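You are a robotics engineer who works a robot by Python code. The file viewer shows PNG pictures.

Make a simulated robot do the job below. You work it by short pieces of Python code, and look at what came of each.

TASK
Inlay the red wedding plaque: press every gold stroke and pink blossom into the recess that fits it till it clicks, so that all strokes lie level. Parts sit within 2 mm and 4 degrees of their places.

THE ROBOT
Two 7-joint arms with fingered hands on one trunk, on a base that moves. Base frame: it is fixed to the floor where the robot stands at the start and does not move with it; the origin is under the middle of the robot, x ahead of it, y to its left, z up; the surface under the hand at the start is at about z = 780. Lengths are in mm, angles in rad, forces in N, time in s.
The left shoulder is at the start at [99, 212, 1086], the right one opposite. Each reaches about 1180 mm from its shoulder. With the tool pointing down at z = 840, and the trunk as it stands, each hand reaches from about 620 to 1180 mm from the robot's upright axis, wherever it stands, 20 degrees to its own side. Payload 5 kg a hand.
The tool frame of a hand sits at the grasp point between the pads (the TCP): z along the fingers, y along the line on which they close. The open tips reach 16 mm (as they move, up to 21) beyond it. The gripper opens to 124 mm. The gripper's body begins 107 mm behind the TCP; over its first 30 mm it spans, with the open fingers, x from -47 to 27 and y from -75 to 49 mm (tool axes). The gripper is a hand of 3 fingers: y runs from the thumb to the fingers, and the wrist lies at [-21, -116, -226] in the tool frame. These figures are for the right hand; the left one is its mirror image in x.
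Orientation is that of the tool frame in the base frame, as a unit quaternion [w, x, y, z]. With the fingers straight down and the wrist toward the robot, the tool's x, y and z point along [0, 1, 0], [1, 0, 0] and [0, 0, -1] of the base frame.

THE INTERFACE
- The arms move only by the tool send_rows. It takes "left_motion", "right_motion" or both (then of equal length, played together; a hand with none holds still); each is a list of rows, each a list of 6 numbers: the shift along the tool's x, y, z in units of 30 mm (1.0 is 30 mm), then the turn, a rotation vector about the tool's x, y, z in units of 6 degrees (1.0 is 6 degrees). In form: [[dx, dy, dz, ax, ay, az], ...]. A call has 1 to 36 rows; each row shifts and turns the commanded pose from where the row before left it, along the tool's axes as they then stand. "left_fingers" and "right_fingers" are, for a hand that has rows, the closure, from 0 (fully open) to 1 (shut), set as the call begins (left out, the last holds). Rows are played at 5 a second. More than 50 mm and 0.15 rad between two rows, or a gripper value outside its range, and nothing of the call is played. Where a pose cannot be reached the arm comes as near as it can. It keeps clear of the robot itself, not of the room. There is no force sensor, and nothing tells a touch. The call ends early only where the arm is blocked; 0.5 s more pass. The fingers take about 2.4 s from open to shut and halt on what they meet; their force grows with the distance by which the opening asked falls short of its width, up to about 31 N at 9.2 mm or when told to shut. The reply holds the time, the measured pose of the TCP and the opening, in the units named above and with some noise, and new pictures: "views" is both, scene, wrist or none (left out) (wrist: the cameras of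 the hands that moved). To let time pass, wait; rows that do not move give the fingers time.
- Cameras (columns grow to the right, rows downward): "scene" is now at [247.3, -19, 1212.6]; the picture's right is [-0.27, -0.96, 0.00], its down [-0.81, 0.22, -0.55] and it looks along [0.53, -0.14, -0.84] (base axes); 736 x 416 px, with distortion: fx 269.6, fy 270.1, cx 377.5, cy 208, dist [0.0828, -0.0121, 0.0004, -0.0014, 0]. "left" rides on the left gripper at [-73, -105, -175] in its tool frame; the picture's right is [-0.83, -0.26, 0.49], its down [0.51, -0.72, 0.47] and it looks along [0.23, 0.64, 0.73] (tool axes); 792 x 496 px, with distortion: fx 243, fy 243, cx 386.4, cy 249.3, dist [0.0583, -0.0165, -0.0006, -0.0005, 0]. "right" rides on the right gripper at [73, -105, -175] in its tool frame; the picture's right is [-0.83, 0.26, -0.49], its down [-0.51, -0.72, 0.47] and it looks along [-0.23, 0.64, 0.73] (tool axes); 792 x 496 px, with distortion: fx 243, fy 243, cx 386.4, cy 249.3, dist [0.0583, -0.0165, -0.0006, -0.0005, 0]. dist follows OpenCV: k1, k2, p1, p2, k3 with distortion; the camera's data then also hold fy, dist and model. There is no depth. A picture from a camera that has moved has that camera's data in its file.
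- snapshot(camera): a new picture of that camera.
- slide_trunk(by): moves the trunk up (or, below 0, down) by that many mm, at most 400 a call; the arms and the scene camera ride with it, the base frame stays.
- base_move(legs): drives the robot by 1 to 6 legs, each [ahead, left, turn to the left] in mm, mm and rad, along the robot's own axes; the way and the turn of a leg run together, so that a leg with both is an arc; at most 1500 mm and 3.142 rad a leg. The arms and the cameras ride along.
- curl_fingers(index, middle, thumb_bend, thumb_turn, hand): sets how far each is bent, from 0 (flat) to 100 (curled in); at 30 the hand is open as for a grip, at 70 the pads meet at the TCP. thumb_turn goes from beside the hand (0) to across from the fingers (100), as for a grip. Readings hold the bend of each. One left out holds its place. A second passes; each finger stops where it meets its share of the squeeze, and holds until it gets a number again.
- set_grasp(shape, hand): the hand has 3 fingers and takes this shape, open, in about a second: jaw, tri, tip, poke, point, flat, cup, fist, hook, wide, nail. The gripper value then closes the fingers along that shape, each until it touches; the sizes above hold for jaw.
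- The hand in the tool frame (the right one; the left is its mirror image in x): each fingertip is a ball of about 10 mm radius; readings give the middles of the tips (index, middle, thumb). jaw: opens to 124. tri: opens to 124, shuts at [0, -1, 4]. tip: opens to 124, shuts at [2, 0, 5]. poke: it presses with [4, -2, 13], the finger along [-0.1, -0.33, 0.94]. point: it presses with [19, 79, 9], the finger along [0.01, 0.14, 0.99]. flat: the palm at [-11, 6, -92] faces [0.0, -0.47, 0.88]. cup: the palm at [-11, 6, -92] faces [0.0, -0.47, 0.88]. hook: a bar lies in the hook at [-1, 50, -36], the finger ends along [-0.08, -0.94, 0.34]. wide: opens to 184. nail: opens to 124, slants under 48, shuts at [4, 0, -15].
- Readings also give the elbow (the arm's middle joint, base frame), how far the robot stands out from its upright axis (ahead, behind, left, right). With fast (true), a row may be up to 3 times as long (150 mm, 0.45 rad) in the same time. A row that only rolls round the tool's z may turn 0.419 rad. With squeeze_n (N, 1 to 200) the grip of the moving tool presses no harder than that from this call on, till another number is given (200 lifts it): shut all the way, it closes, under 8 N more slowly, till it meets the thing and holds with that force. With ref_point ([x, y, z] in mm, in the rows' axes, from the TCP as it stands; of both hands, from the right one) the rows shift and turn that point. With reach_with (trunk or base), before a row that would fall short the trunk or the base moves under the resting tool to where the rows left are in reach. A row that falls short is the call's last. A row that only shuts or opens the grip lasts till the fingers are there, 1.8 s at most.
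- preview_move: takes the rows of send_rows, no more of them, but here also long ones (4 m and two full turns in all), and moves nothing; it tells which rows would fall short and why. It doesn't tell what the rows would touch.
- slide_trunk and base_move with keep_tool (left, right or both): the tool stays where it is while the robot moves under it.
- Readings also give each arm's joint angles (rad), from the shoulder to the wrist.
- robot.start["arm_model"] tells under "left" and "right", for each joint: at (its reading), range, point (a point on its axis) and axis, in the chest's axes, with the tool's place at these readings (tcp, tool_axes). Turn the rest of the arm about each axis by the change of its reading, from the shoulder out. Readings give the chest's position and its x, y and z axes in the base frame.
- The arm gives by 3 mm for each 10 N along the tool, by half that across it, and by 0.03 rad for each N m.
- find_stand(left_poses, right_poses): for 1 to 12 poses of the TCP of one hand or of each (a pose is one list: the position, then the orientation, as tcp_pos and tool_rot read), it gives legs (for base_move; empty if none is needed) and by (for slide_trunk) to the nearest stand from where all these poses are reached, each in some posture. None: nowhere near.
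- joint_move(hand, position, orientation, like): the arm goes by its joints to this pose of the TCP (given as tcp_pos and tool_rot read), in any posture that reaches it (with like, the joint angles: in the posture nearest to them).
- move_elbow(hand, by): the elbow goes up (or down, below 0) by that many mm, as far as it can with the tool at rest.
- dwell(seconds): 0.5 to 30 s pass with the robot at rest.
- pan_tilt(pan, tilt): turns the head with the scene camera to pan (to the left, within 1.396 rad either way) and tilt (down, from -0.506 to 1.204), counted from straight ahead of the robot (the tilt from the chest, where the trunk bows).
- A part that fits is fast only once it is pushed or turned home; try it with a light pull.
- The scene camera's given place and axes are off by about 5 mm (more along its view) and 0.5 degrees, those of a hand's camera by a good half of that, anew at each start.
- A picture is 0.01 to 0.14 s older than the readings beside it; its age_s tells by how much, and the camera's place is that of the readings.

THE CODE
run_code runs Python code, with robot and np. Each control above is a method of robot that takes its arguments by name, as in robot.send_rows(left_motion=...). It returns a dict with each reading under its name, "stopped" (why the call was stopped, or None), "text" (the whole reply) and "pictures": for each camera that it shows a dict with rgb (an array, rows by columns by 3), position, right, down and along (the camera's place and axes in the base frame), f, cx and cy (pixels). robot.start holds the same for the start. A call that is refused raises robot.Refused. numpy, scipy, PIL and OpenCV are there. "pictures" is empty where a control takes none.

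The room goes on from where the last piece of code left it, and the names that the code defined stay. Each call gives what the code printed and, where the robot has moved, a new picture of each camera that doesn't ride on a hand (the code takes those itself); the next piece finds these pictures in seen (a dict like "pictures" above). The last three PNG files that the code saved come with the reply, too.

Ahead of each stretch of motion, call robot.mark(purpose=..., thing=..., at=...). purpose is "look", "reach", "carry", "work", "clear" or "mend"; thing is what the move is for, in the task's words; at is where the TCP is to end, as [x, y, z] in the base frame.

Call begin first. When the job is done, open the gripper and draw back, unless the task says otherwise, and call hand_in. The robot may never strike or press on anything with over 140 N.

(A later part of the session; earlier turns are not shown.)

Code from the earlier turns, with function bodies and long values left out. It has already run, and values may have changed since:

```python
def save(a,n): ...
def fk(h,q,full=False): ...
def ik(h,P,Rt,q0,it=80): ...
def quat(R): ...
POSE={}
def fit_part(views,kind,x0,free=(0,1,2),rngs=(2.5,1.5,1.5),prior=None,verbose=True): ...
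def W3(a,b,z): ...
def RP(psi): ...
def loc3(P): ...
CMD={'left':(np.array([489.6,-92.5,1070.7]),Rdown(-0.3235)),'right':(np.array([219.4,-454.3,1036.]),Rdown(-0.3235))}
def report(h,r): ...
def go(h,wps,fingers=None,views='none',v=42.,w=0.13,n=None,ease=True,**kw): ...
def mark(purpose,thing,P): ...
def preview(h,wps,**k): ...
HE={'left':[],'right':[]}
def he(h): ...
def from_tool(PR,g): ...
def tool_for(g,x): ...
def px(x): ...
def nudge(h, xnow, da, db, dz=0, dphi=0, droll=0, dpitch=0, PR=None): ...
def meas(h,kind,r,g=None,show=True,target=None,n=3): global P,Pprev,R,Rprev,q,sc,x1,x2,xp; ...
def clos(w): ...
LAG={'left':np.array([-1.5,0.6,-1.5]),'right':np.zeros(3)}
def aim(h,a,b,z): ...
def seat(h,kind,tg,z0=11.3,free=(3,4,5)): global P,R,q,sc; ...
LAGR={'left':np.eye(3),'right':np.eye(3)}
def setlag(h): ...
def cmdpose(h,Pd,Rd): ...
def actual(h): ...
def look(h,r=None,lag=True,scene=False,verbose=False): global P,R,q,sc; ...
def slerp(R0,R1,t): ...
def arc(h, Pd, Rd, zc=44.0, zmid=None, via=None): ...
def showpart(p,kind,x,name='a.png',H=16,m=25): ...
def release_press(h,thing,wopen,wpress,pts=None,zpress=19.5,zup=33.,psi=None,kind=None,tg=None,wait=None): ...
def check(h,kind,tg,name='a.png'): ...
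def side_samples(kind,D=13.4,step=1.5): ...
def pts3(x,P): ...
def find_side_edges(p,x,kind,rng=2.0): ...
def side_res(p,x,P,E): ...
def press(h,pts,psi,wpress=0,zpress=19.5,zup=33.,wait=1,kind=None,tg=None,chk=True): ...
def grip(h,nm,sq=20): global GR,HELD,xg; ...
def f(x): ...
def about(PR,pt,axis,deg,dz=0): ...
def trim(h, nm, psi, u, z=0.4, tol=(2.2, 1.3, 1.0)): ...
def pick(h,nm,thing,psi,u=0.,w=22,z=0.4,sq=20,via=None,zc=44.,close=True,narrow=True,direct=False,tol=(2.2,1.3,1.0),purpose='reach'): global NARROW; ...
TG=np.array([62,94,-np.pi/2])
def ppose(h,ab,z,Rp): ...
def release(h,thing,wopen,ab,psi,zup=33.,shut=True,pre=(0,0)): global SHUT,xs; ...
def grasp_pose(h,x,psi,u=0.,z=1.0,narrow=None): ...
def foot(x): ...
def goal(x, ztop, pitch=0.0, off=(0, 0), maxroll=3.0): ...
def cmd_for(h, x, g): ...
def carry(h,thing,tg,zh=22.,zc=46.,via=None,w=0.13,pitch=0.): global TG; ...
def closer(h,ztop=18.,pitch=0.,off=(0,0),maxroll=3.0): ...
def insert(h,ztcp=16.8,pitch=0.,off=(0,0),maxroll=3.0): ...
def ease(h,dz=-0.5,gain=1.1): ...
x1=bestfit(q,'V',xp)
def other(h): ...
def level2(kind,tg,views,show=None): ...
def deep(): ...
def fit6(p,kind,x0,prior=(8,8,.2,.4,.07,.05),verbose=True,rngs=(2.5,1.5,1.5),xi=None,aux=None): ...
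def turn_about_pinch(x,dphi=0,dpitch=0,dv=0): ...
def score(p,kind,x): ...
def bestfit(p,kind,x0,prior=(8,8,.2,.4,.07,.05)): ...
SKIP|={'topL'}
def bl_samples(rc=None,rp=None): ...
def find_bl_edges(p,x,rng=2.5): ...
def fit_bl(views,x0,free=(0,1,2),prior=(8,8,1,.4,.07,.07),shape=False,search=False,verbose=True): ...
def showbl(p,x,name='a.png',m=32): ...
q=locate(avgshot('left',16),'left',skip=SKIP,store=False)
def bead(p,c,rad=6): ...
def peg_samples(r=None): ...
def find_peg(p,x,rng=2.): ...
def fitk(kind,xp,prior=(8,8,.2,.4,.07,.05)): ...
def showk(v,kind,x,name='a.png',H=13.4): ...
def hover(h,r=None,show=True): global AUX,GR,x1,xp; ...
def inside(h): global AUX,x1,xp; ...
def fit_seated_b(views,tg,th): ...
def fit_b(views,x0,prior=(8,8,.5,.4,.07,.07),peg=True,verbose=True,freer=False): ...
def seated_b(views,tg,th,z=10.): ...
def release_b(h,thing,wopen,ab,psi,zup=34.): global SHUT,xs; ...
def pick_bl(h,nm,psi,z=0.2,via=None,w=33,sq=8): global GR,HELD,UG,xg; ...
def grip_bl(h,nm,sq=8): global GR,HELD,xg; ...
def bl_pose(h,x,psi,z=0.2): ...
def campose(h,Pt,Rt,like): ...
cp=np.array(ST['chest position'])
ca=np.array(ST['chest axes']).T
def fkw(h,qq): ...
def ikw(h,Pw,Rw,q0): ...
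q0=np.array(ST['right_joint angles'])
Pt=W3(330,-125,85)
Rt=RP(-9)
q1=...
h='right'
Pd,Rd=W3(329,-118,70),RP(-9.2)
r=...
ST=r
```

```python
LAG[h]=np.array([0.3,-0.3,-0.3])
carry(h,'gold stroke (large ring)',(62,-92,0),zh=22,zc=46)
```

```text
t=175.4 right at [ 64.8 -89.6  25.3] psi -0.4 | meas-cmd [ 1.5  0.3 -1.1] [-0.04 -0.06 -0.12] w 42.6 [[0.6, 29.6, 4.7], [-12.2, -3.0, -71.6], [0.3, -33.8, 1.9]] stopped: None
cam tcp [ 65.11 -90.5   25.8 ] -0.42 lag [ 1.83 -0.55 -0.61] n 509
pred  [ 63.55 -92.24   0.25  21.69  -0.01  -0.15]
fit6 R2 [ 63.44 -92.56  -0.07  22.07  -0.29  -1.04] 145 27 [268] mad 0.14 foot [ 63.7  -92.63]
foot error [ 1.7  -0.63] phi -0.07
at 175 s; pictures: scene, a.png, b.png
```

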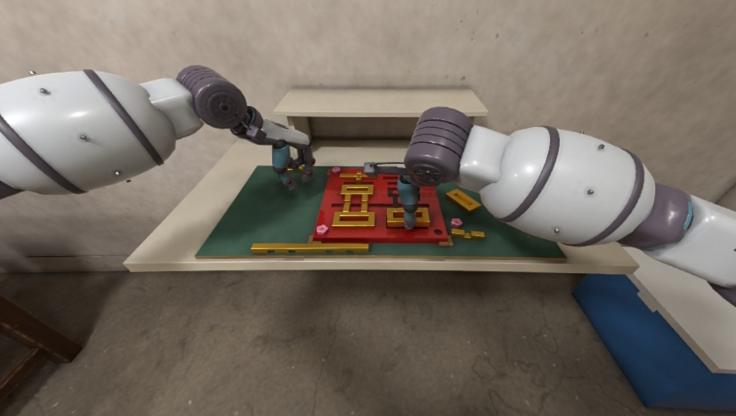

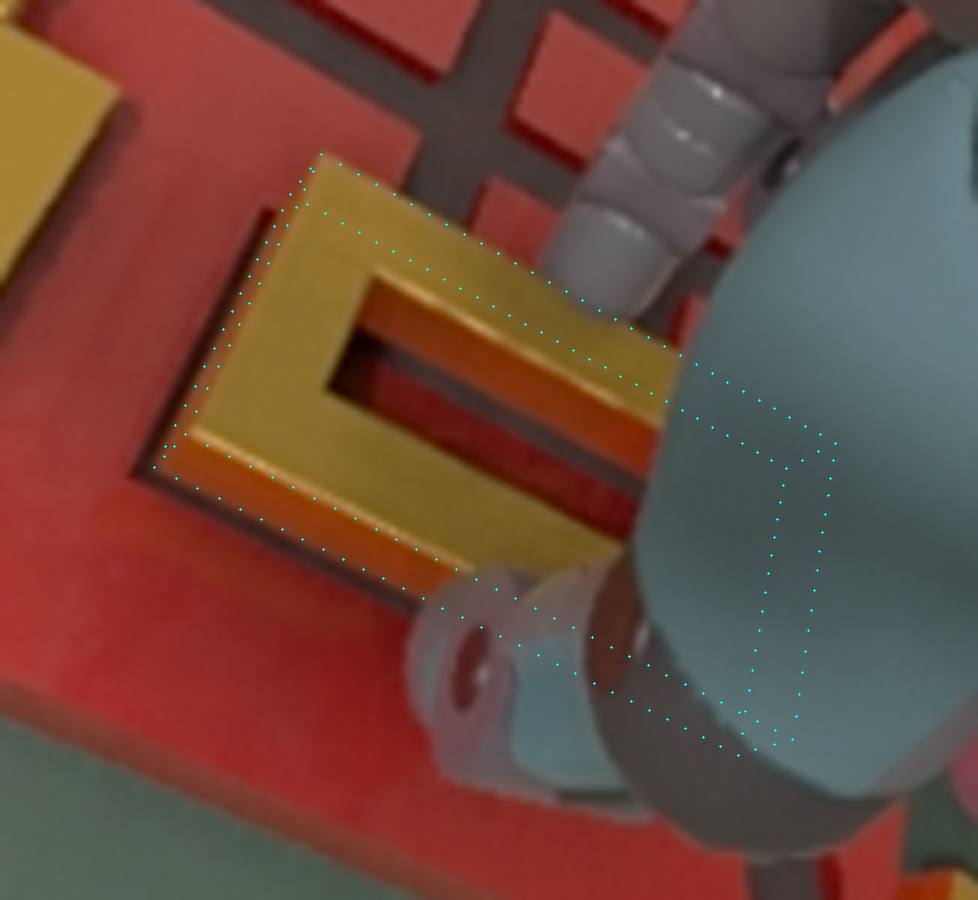

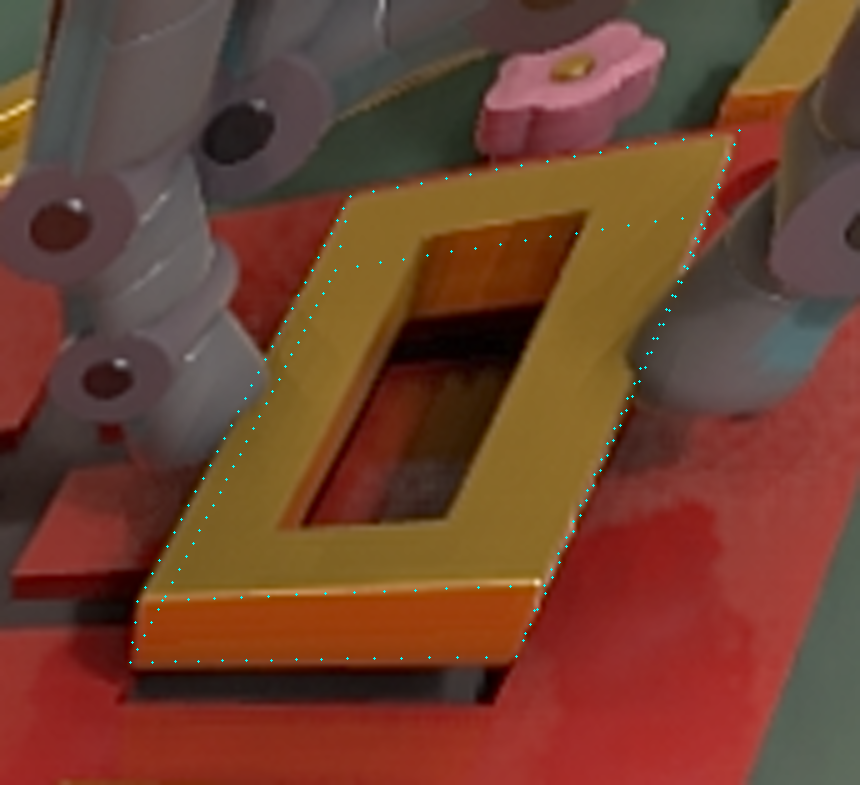

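```python
closer(h,18.0,pitch=0.,maxroll=1.0)
e=foot(x1)-TG[:2]
if np.all(abs(e)<1.5): insert(h,ztcp=17.0,pitch=0.,maxroll=1.0); print(deep())
```

```text
t=176.0 right at [ 63.6 -87.6  22. ] psi -0.5 | meas-cmd [ 1.7  1.7 -0.3] [-0.04 -0.12  0.11] w 41.5 [[0.6, 29.6, 4.7], [-12.2, -3.0, -71.6], [0.3, -33.8, 1.9]] stopped: None
cam tcp [ 63.43 -89.11  21.66] -0.44 lag [ 1.53  0.2  -0.64] n 491
pred  [ 61.7  -91.17  -0.09  17.96  -0.29  -0.01]
fit6 R2 [ 61.67 -91.49  -0.11  17.85  -0.09   0.11] 157 27 [267] mad 0.12 foot [ 61.65 -91.51]
foot error [-0.35  0.49] phi -0.11
t=176.9 right at [ 62.8 -89.1  19.3] psi -0.5 | meas-cmd [0.5 0.7 1.6] [-0.02  0.16  0.22] w 41.2 [[0.6, 29.6, 4.7], [-11.7, -1.8, -70.8], [0.5, -34.3, 4.4]] stopped: None
cam tcp [ 63.63 -90.2   17.8 ] -0.44 lag [ 1.42 -0.4   0.16] n 480
pred  [ 61.88 -92.57  -0.1   13.99  -0.1    0.12]
fit6 R2 [ 62.05 -92.41  -0.17  13.6    0.49   0.9 ] 163 12 [267] mad 0.09 foot [ 61.83 -92.28]
True
at 177 s; pictures: scene, a.png, b.png
```

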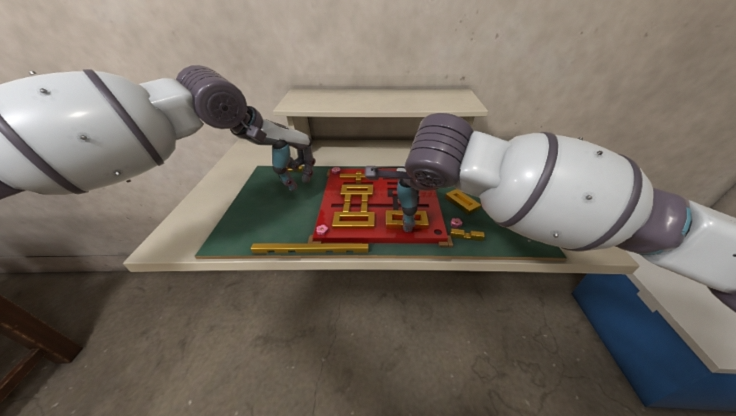

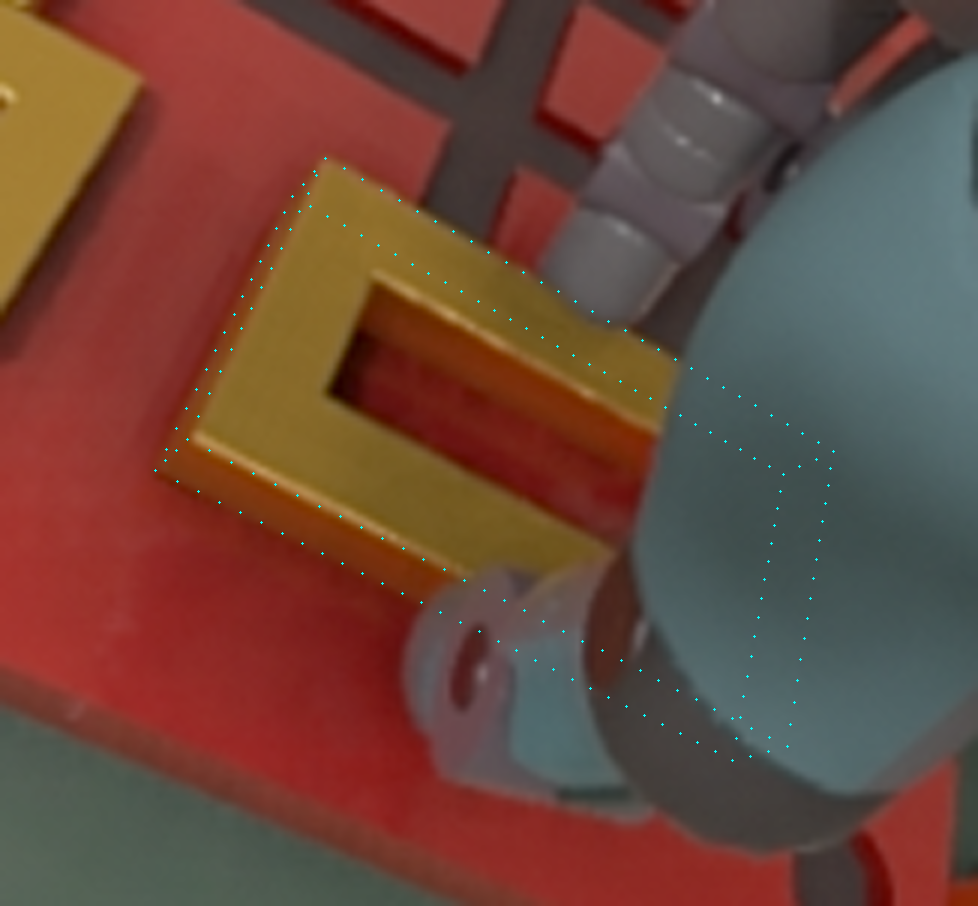

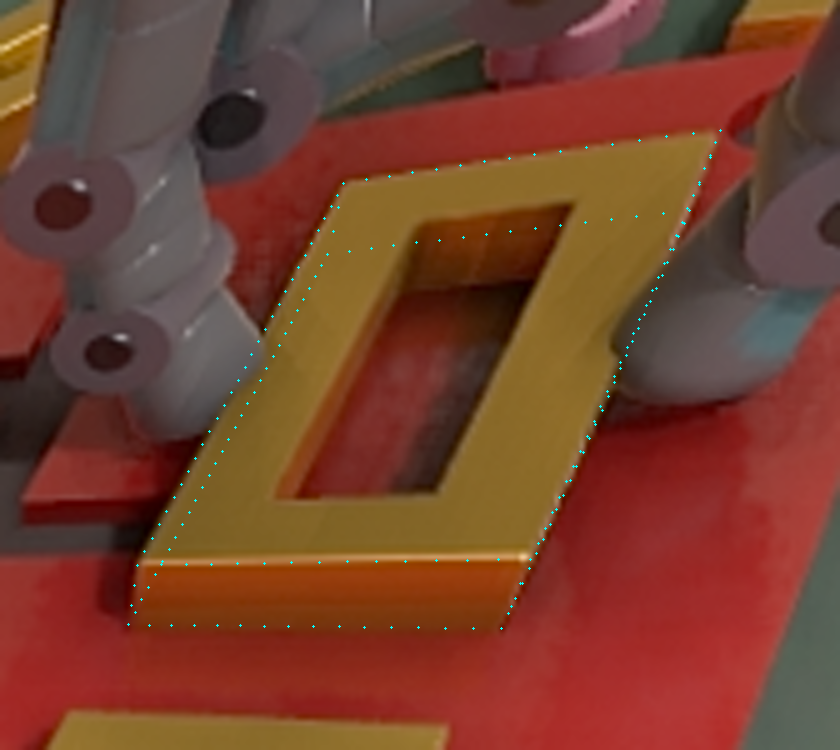

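```python
LAG[h]=np.array([1.4,-0.2,-0.4])
ok=release(h,'gold stroke (large ring)',54,(62,-92),-0.4,shut=False)
print(ok); o=other(h); level2('R2',TG,[q,o])
if ok:
    press(h,[(62,-92)],-0.4,wpress=13,wait=4,zpress=19.0)
    o=other(h); xl=level2('R2',TG,[q,o]); showpart(o,'R2',xl,'b.png',H=9.6)
```

```text
t=179.1 right at [ 61.1 -90.5  34.1] psi -0.5 | meas-cmd [-0.3  0.5  0.7] [-0.08  0.41  0.15] w 54.3 [[-0.2, 37.3, 5.1], [-13.4, -3.6, -57.2], [-1.0, -37.7, 3.9]] stopped: None
cam tcp [ 61.31 -91.4   33.29] -0.46 lag [-0.1  -0.4  -0.11] n 488
R2 [ 62.   -92.     0.     9.99   0.    -0.3 ] [182] mad 0.09 bias [0.13 0.  ]
R2 [ 61.66 -92.85   0.09  11.6    0.     0.  ] [180] mad 0.09 bias [0.06 0.  ]
True
R2 [ 61.73 -92.42   0.06  10.72  -0.09  -0.12] [182, 287] mad 0.1 bias [ 0.11 -0.01]
   ends [10.62 10.82]
t=181.2 right at [ 64.6 -90.5  26.2] psi -0.5 | meas-cmd [1.7 0.3 7.1] [-0.29  0.19  0.22] w 10.7 [[3.4, 9.2, 4.5], [-13.4, -3.6, -57.2], [0.0, -12.1, 2.0]] stopped: None
cam tcp [ 62.79 -92.08  25.47] -0.43 lag [-0.11 -1.27  6.36] n 503
R2 [ 62.   -92.     0.     9.47   0.44  -0.11] [140] mad 0.09 bias [0.05 0.  ]
R2 [ 62.05 -92.11   0.14   9.7    0.     0.  ] [140] mad 0.09 bias [0.08 0.  ]
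R2 [ 62.01 -92.14   0.02   9.64   0.15  -0.24] [140, 161] mad 0.13 bias [0.1 0. ]
   ends [9.44 9.84]
at 181 s; pictures: scene, a.png, b.png
```

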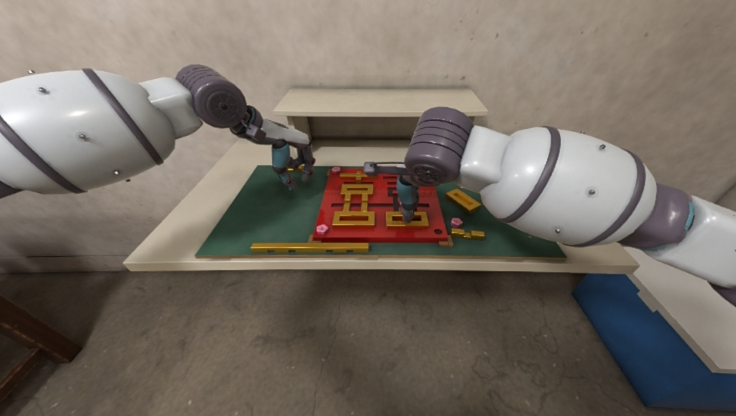

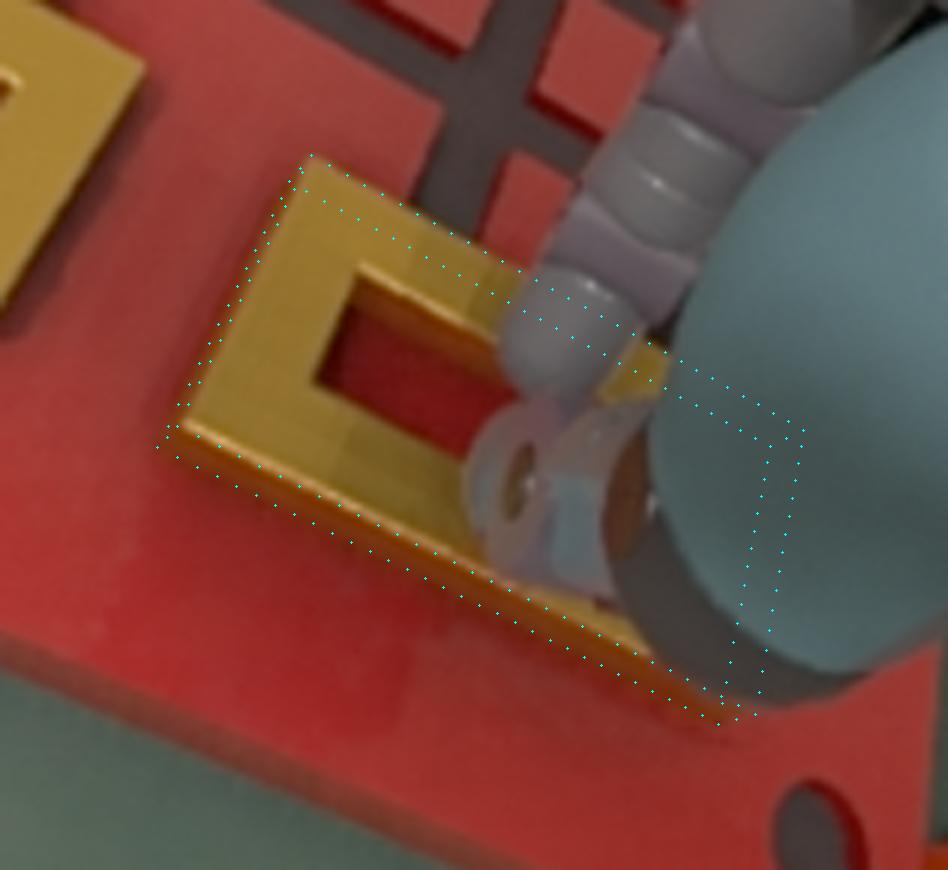

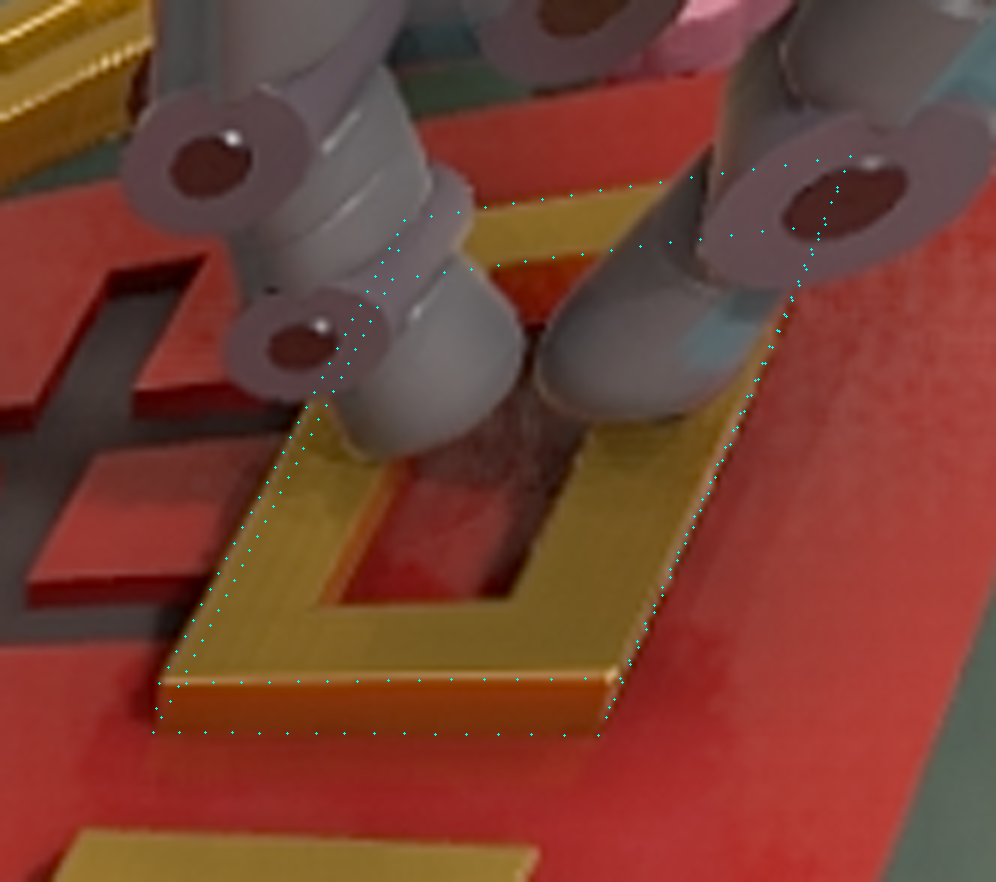

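```python
SKIP.add('r2R'); LAG[h]=np.array([0.8,-0.3,-0.3]); LAGR[h]=np.eye(3)
UG=0
Pd,Rd=grasp_pose(h,POSE['R1b'],-57.2,0,1.2,False); preview(h,arc(h,Pd,Rd))
ok=pick(h,'R1b','gold stroke (small ring)',-57.2,u=0.,w=54,z=1.2,sq=14,narrow=False,tol=(2.5,2.5,1.2))
print(ST['right_joint angles'])
```

```text
every row is in reach
right fingertips at the last pose, as now bent (base frame): [[536.0, -349.0, 805.0], [516.0, -341.0, 866.0], [526.0, -330.0, 807.0]]
t=184.1 right at [217.4   2.3   3.4] psi -57.1 | meas-cmd [1.1 2.3 1.9] [ 0.24 -0.09 -0.11] w 54.6 [[-0.1, 37.5, 5.2], [-12.8, -5.3, -56.7], [-0.6, -37.3, 4.0]] stopped: None
cam tcp [216.41  -0.81   1.25] -57.04 lag [ 0.11 -0.86 -0.25] n 304
R1 [216.15  -1.63 -57.36  -2.7    0.     0.  ] [138] mad 0.11 bias [0.01 0.19]
grasp error (tool axes) [ 0.5 -0.3 -0. ]
t=186.1 right at [217.2   2.2   3.4] psi -57.0 | meas-cmd [0.9 2.1 1.9] [ 0.24 -0.09 -0.22] w 37.9 [[0.1, 26.6, 4.8], [-12.4, -5.1, -67.7], [0.3, -29.5, 3.4]] stopped: None
cam tcp [216.29  -0.94   1.31] -57.01 lag [-0.   -0.99 -0.19] n 304
fit6 R1 [215.08  -2.15 -56.04  -2.63  -0.98   1.03] 108 20 [] mad 0.08 foot [214.74  -2.08]
in tool [-0.36 -1.65  3.94]
[2.007, 0.695, -1.415, 1.738, 0.827, -1.88, 1.908]
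at 186 s; pictures: scene, a.png
```

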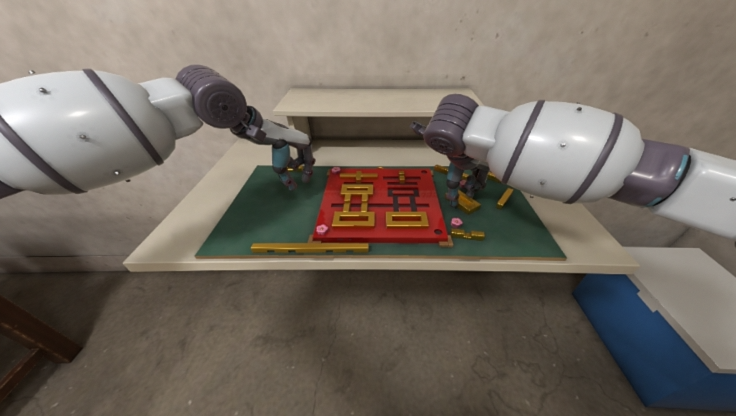

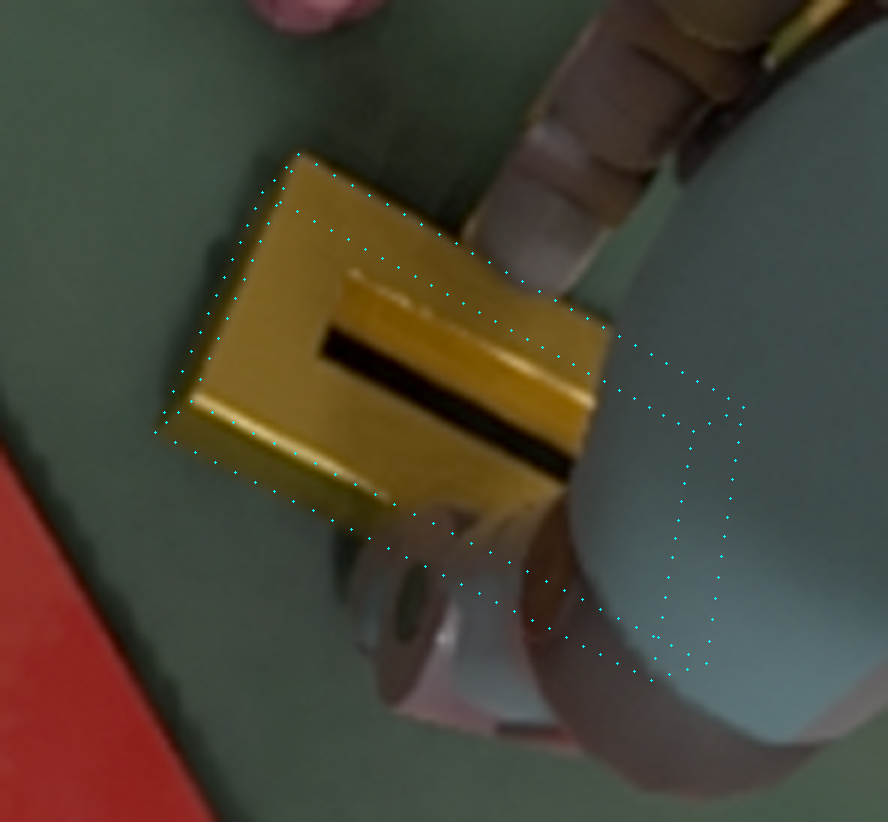

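```python
LAG[h]=np.array([1.2,-0.3,-0.3]); LAGR[h]=np.eye(3)
carry(h,'gold stroke (small ring)',(62,25,0),zh=22,zc=46)
```

```text
t=189.0 right at [60.8 27.7 24.9] psi -0.8 | meas-cmd [ 0.4  0.5 -1.4] [ 0.01  0.13 -0.17] w 37.6 [[0.1, 26.6, 4.8], [-13.3, -3.6, -71.6], [0.3, -29.5, 3.4]] stopped: None
cam tcp [60.44 26.87 25.01] -0.78 lag [ 0.05 -0.35 -1.22] n 411
pred  [60.84 25.18  0.19 21.08 -1.1   0.16]
fit6 R1 [60.48 24.96 -0.06 21.44 -0.98 -0.8 ] 135 21 [187] mad 0.08 foot [60.67 24.72]
foot error [-1.33 -0.28] phi -0.06
at 189 s; pictures: scene, a.png, b.png
```

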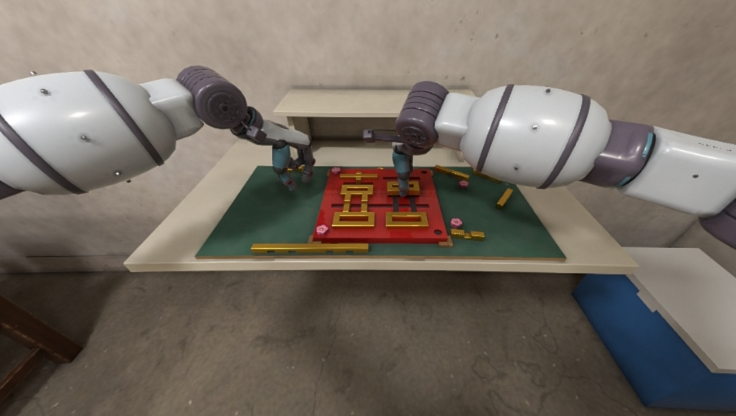

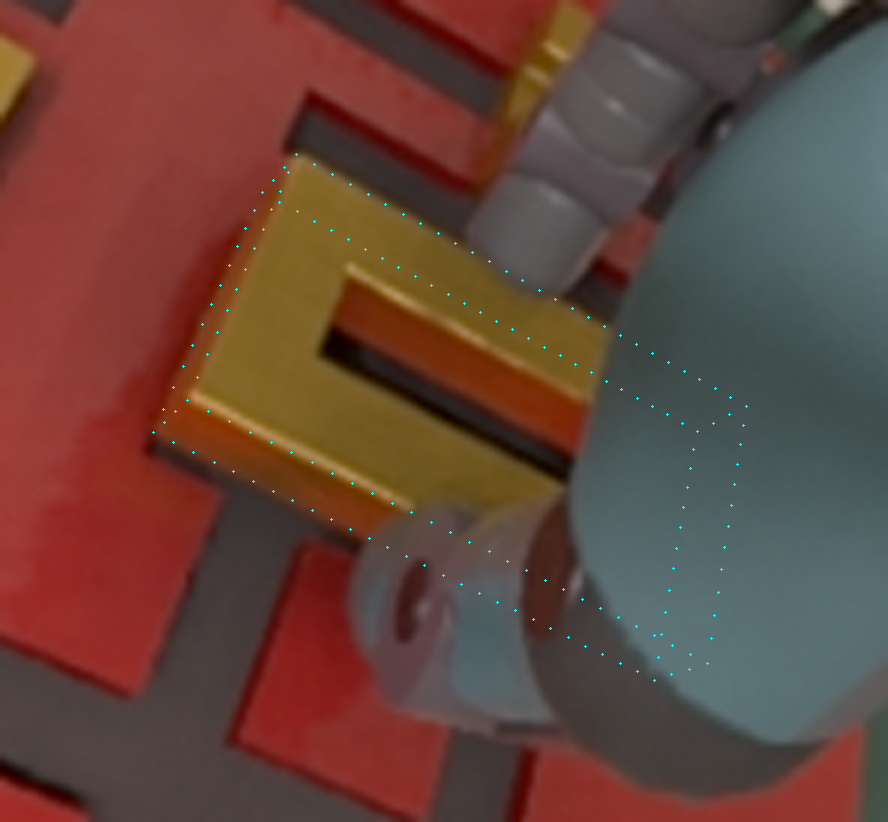

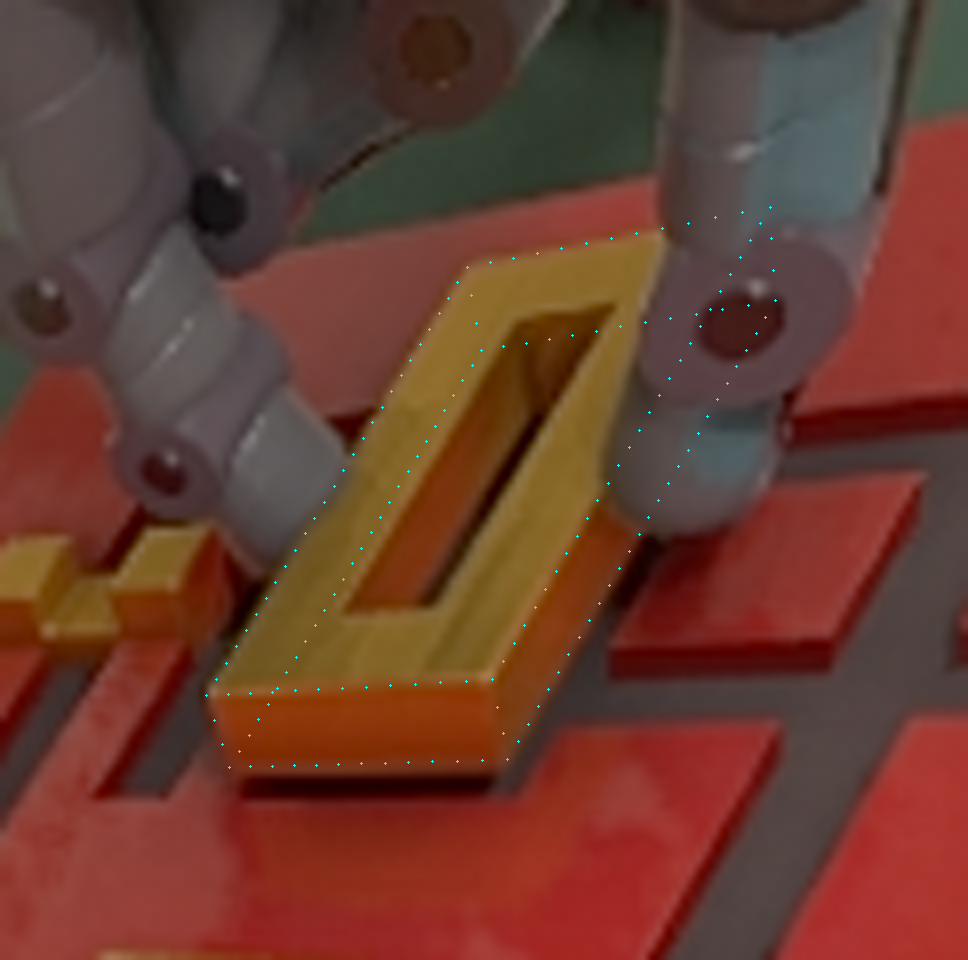

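```python
closer(h,18.0,pitch=0.,maxroll=0.7)
e=foot(x1)-TG[:2]
if np.all(abs(e)<1.5): insert(h,ztcp=16.8,pitch=0.,maxroll=0.7); print(deep())
```

```text
t=189.7 right at [63.7 26.9 23.7] psi -0.8 | meas-cmd [ 1.8 -0.5  0.9] [ 0.06  0.02 -0.12] w 37.6 [[0.1, 26.6, 4.8], [-13.3, -3.6, -71.6], [0.3, -29.5, 3.4]] stopped: None
cam tcp [62.91 27.08 22.8 ] -0.79 lag [ 0.94 -0.34 -0.  ] n 423
pred  [62.89 25.18 -0.08 19.22 -0.65 -0.06]
fit6 R1 [62.83 25.19 -0.12 19.07 -0.57 -0.07] 135 21 [179] mad 0.08 foot [62.84 25.06]
foot error [0.84 0.06] phi -0.12
t=190.4 right at [62.2 26.2 17.4] psi -0.8 | meas-cmd [ 1.  -1.2  0.6] [ 0.06 -0.05 -0.  ] w 37.3 [[0.1, 26.6, 4.8], [-13.3, -3.6, -71.6], [0.3, -29.5, 3.4]] stopped: None
cam tcp [61.82 27.21 16.58] -0.78 lag [ 0.68 -0.15 -0.22] n 409
pred  [61.74 25.33 -0.1  12.86 -0.59 -0.03]
fit6 R1 [61.77 25.19  0.08 12.94 -0.36  0.2 ] 133 14 [192] mad 0.1 foot [61.72 25.1 ]
True
at 190 s; pictures: scene, a.png, b.png
```

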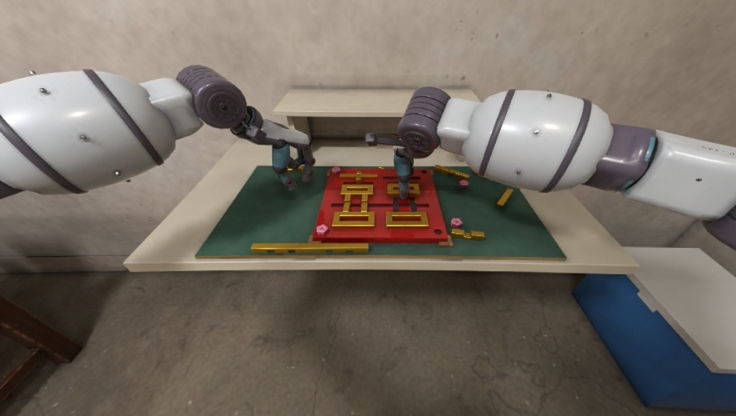

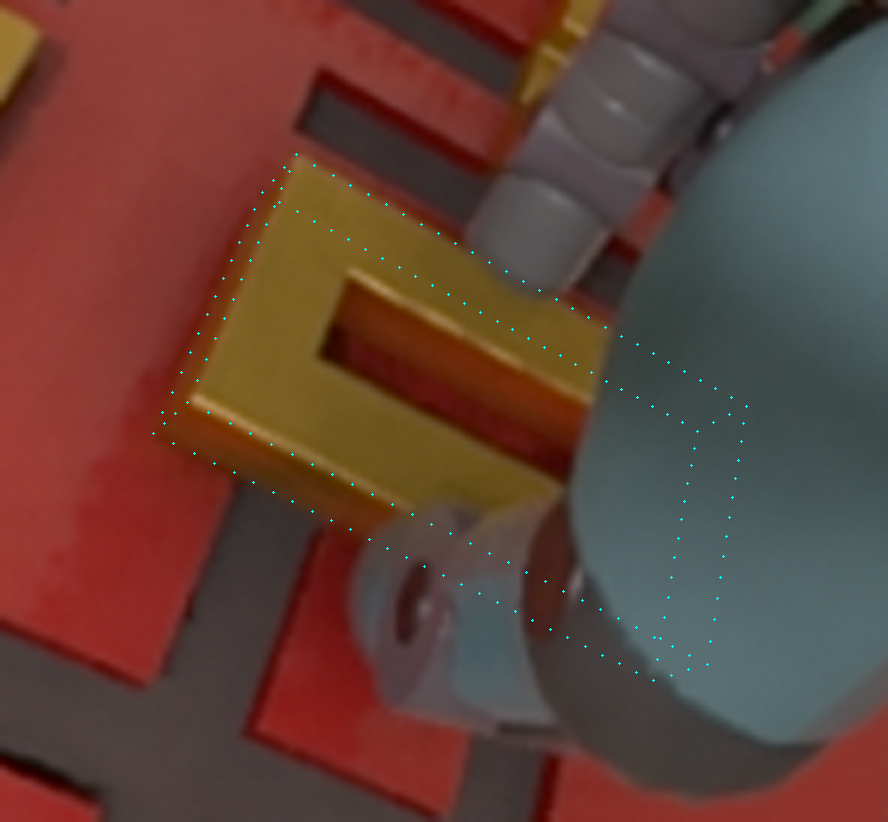

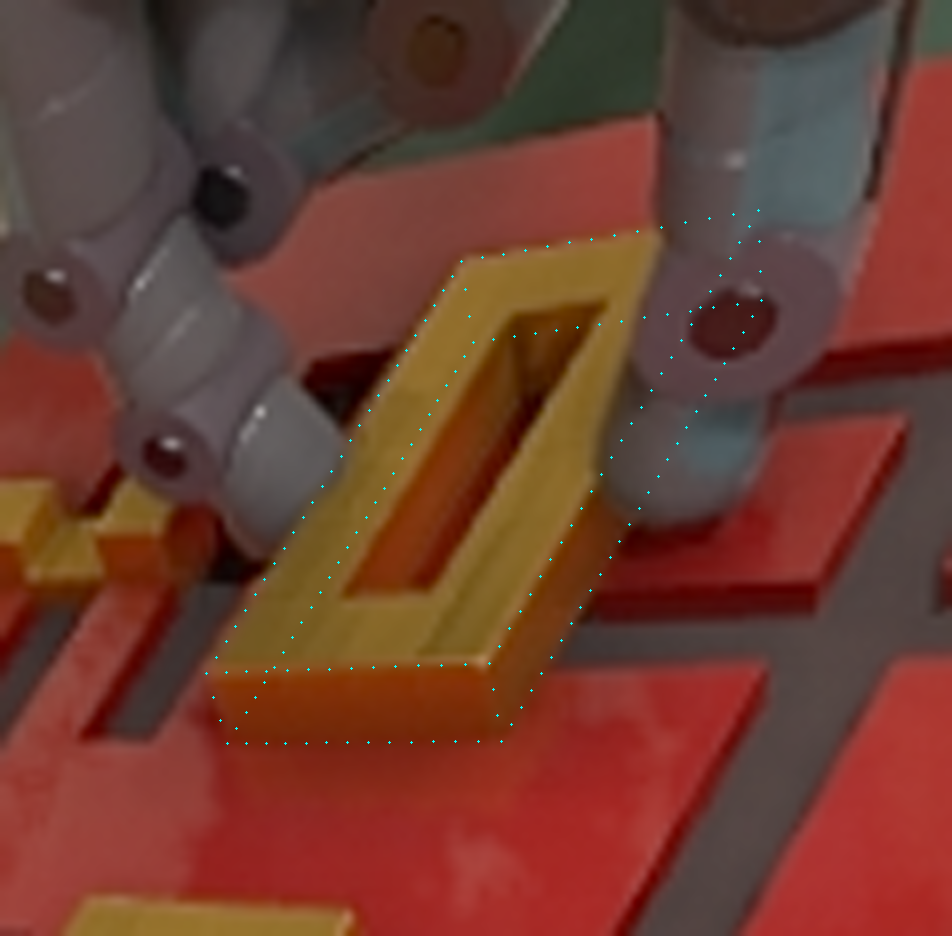

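```python
setlag(h)
ok=release(h,'gold stroke (small ring)',46,(62,25),-0.6,shut=False)
print(ok); o=other(h); level2('R1',TG,[q,o])
if ok:
    press(h,[(62,25)],-0.6,wpress=6.5,wait=4,zpress=19.0)
    o=other(h); xl=level2('R1',TG,[q,o]); showpart(o,'R1',xl,'b.png',H=9.6)
```

```text
t=192.6 right at [63.4 24.8 32.4] psi -0.8 | meas-cmd [ 1.2 -1.2 -0.9] [ 0.23 -0.11  0.17] w 47.1 [[1.6, 32.4, 4.7], [-13.1, -4.1, -59.2], [0.7, -34.4, 4.0]] stopped: None
cam tcp [62.12 24.77 32.59] -0.78 lag [-0.01 -1.17 -0.63] n 437
R1 [62.   25.    0.    9.66  0.   -0.09] [159] mad 0.08 bias [0.1 0. ]
R1 [61.7  23.97  0.04 11.6   0.    0.  ] [157] mad 0.1 bias [0.04 0.  ]
False
R1 [61.78 24.41  0.16 10.92 -0.05  0.04] [157, 208] mad 0.08 bias [ 0.03 -0.01]
   ends [10.95 10.89]
at 193 s; pictures: scene, a.png
```

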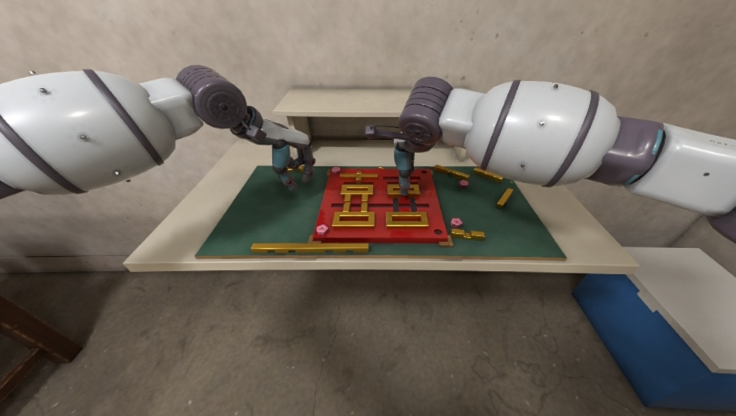

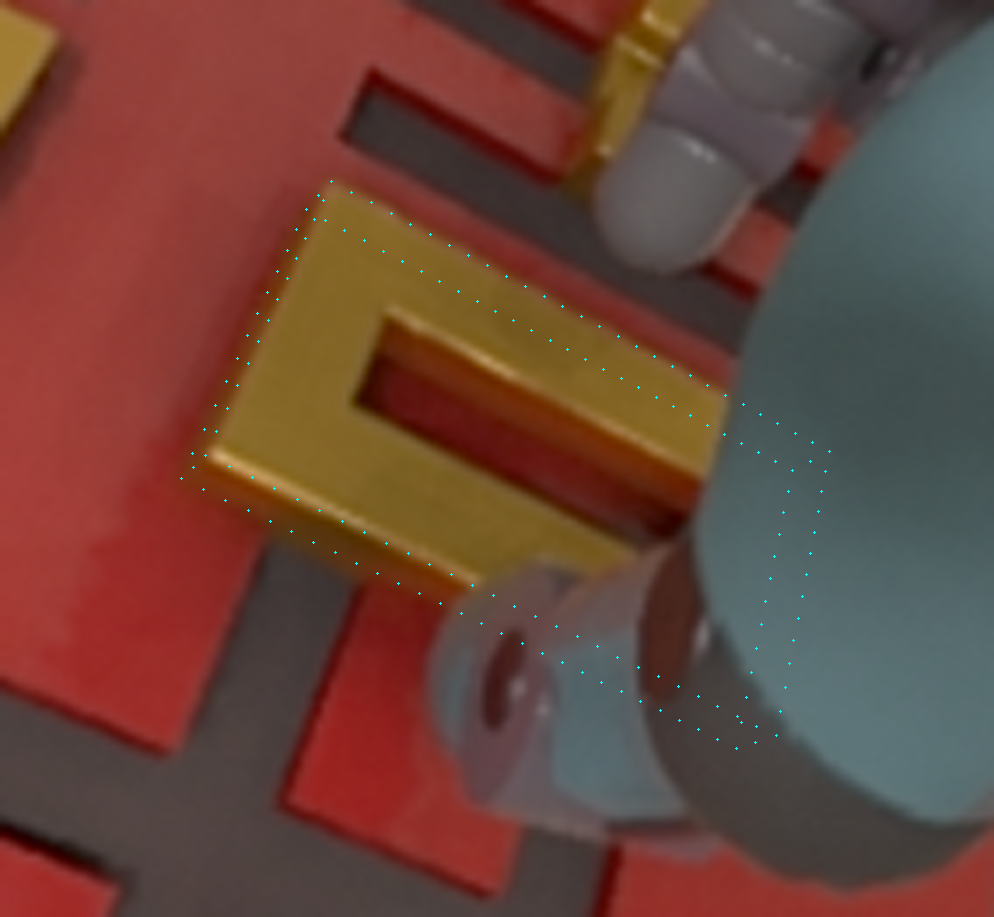

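```python
press(h,[(62,25)],-0.6,wpress=6.5,wait=4,zpress=19.0)
o=other(h); xl=level2('R1',TG,[q,o]); showpart(o,'R1',xl,'b.png',H=9.6)
```

```text
t=194.7 right at [63.6 27.5 25.3] psi -0.2 | meas-cmd [0.8 0.5 5.6] [-0.67  0.11 -0.21] w 7.1 [[3.2, 8.8, 3.7], [-12.6, -4.5, -57.2], [0.0, -10.1, 1.1]] stopped: None
cam tcp [63.13 26.62 25.72] -0.3 lag [ 0.32 -0.34  6.09] n 434
R1 [62.   25.    0.    9.29  0.51 -0.34] [127] mad 0.08 bias [0.07 0.  ]
R1 [61.9  24.77  0.21  9.7   0.    0.  ] [127] mad 0.09 bias [0.09 0.  ]
R1 [61.97 25.01  0.15  9.42  0.34 -0.28] [127, 118] mad 0.1 bias [0.1 0. ]
   ends [9.22 9.62]
at 195 s; pictures: scene, a.png, b.png
```

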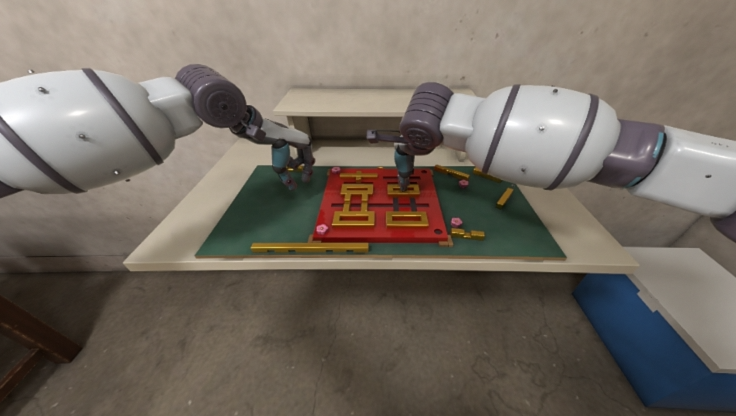

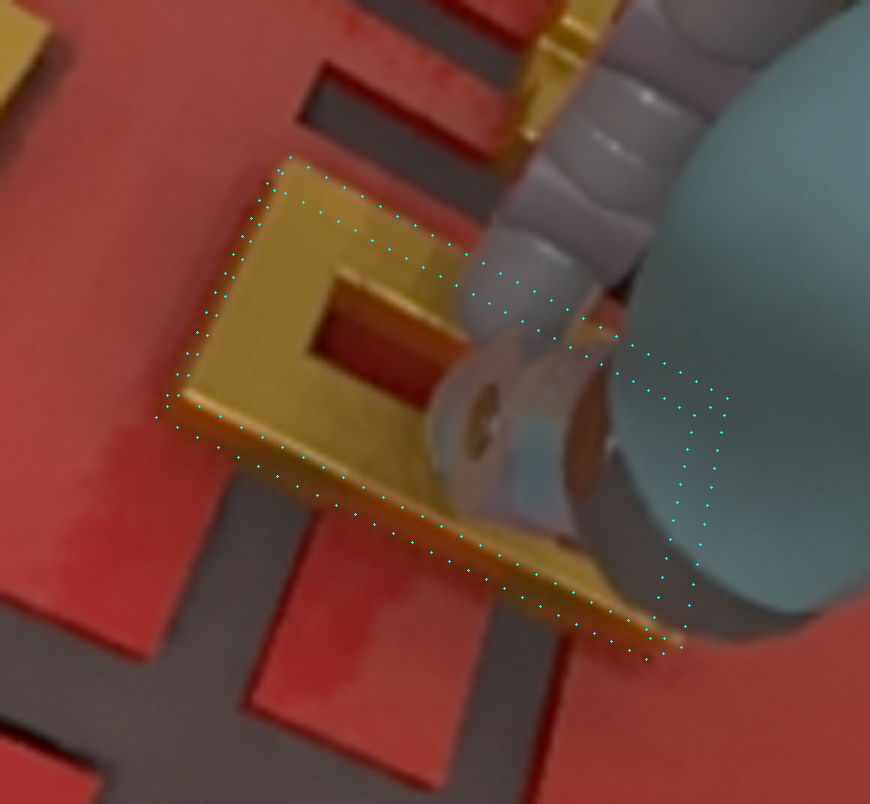

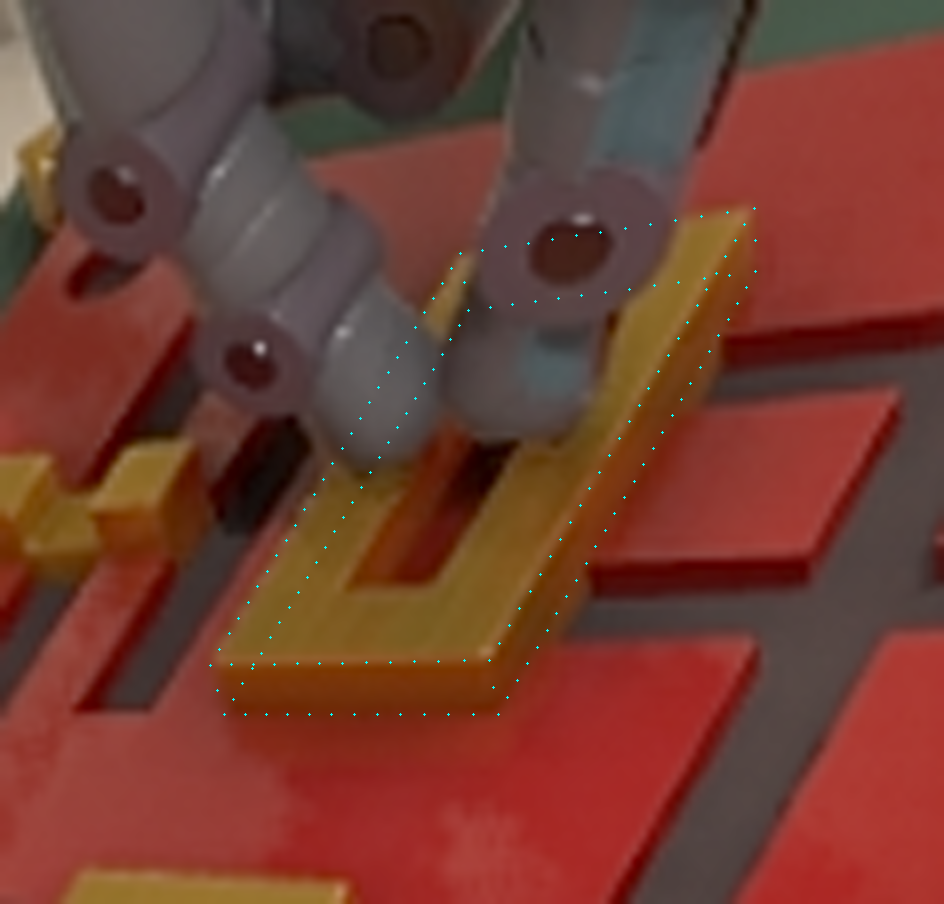

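```python
SKIP.add('r1R'); LAG[h]=np.array([0.6,-0.4,-0.3]); LAGR[h]=np.eye(3)
UG=14.
ok=pick(h,'V4','gold stroke (notched upright)',-9.0,u=UG,w=22,z=0.8,sq=8,narrow=True,tol=(2.5,1.3,0.8))
```

```text
t=197.0 right at [ 213.4 -123.7    1.1] psi -9.1 | meas-cmd [ 0.9  0.4 -0. ] [0.17 0.03 0.06] w 24.5 [[1.8, 21.0, 5.4], [-12.8, -4.0, -56.8], [-0.3, -22.5, 3.6]] stopped: None
cam tcp [ 213.44 -123.95    1.27] -8.86 lag [0.89 0.12 0.17] n 380
V [ 197.71 -124.7    -9.16   -2.7     0.      0.  ] [65] mad 0.11 bias [ 0.   -0.01]
grasp error (tool axes) [-0.6  1.2 -0.5]
t=198.9 right at [ 213.4 -123.4    0.9] psi -9.1 | meas-cmd [ 0.9  0.7 -0.2] [0.17 0.03 0.06] w 11.8 [[4.2, 12.7, 5.5], [-13.1, -4.5, -67.9], [-0.2, -15.7, 3.5]] stopped: None
cam tcp [ 213.38 -123.66    1.  ] -8.86 lag [ 0.83  0.41 -0.1 ] n 381
fit6 V [ 197.39 -124.39   -0.51   -2.24   -1.66    1.76] 51 25 [] mad 0.09 foot [ 196.96 -124.79]
in tool [15.68 -3.24  3.19]
at 199 s; pictures: scene, a.png
```

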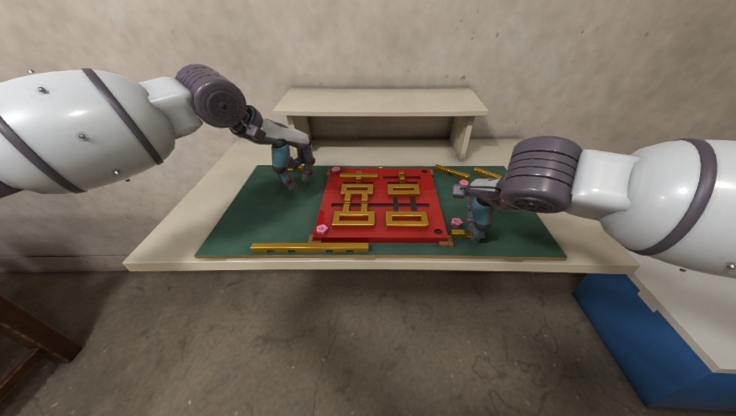

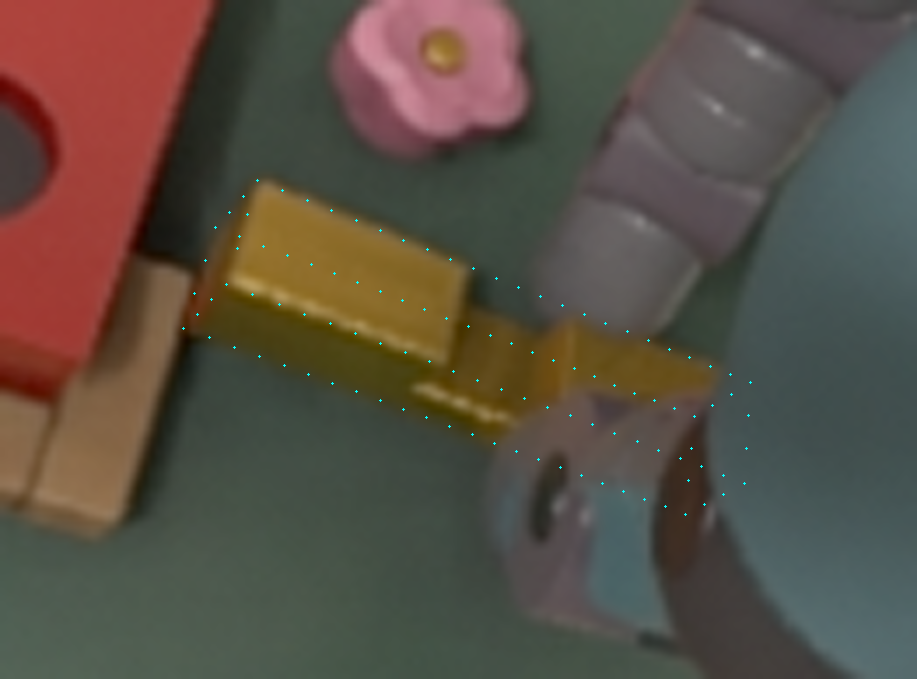

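```python
LAG[h]=np.array([0.3,0.3,-0.3]); LAGR[h]=np.eye(3)
carry(h,'gold stroke (notched upright)',(84,-32,90),zh=30,zc=50)
print(ST['right_joint angles'])
```

```text
t=202.8 right at [ 81.9 -15.5  34.2] psi 81.8 | meas-cmd [-0.5  0.9  0.1] [-0.16  0.29 -0.13] w 12.5 [[3.3, 13.1, 5.8], [-12.6, -3.2, -72.1], [2.3, -16.8, 2.8]] stopped: None
cam tcp [ 79.66 -14.99  33.86] 81.72 lag [-2.75  1.44 -0.17] n 401
pred  [ 80.53 -30.88  90.03  30.22  -1.45   0.34]
fit6 V [ 79.02 -31.64  81.88  30.16  -1.78  -1.56] 59 18 [43] mad 0.13 foot [ 79.5  -31.32]
foot error [-4.5   0.68] phi -8.12
[2.026, 0.719, -1.354, 1.56, 1.826, -1.114, -0.689]
at 203 s; pictures: scene, a.png, b.png
```

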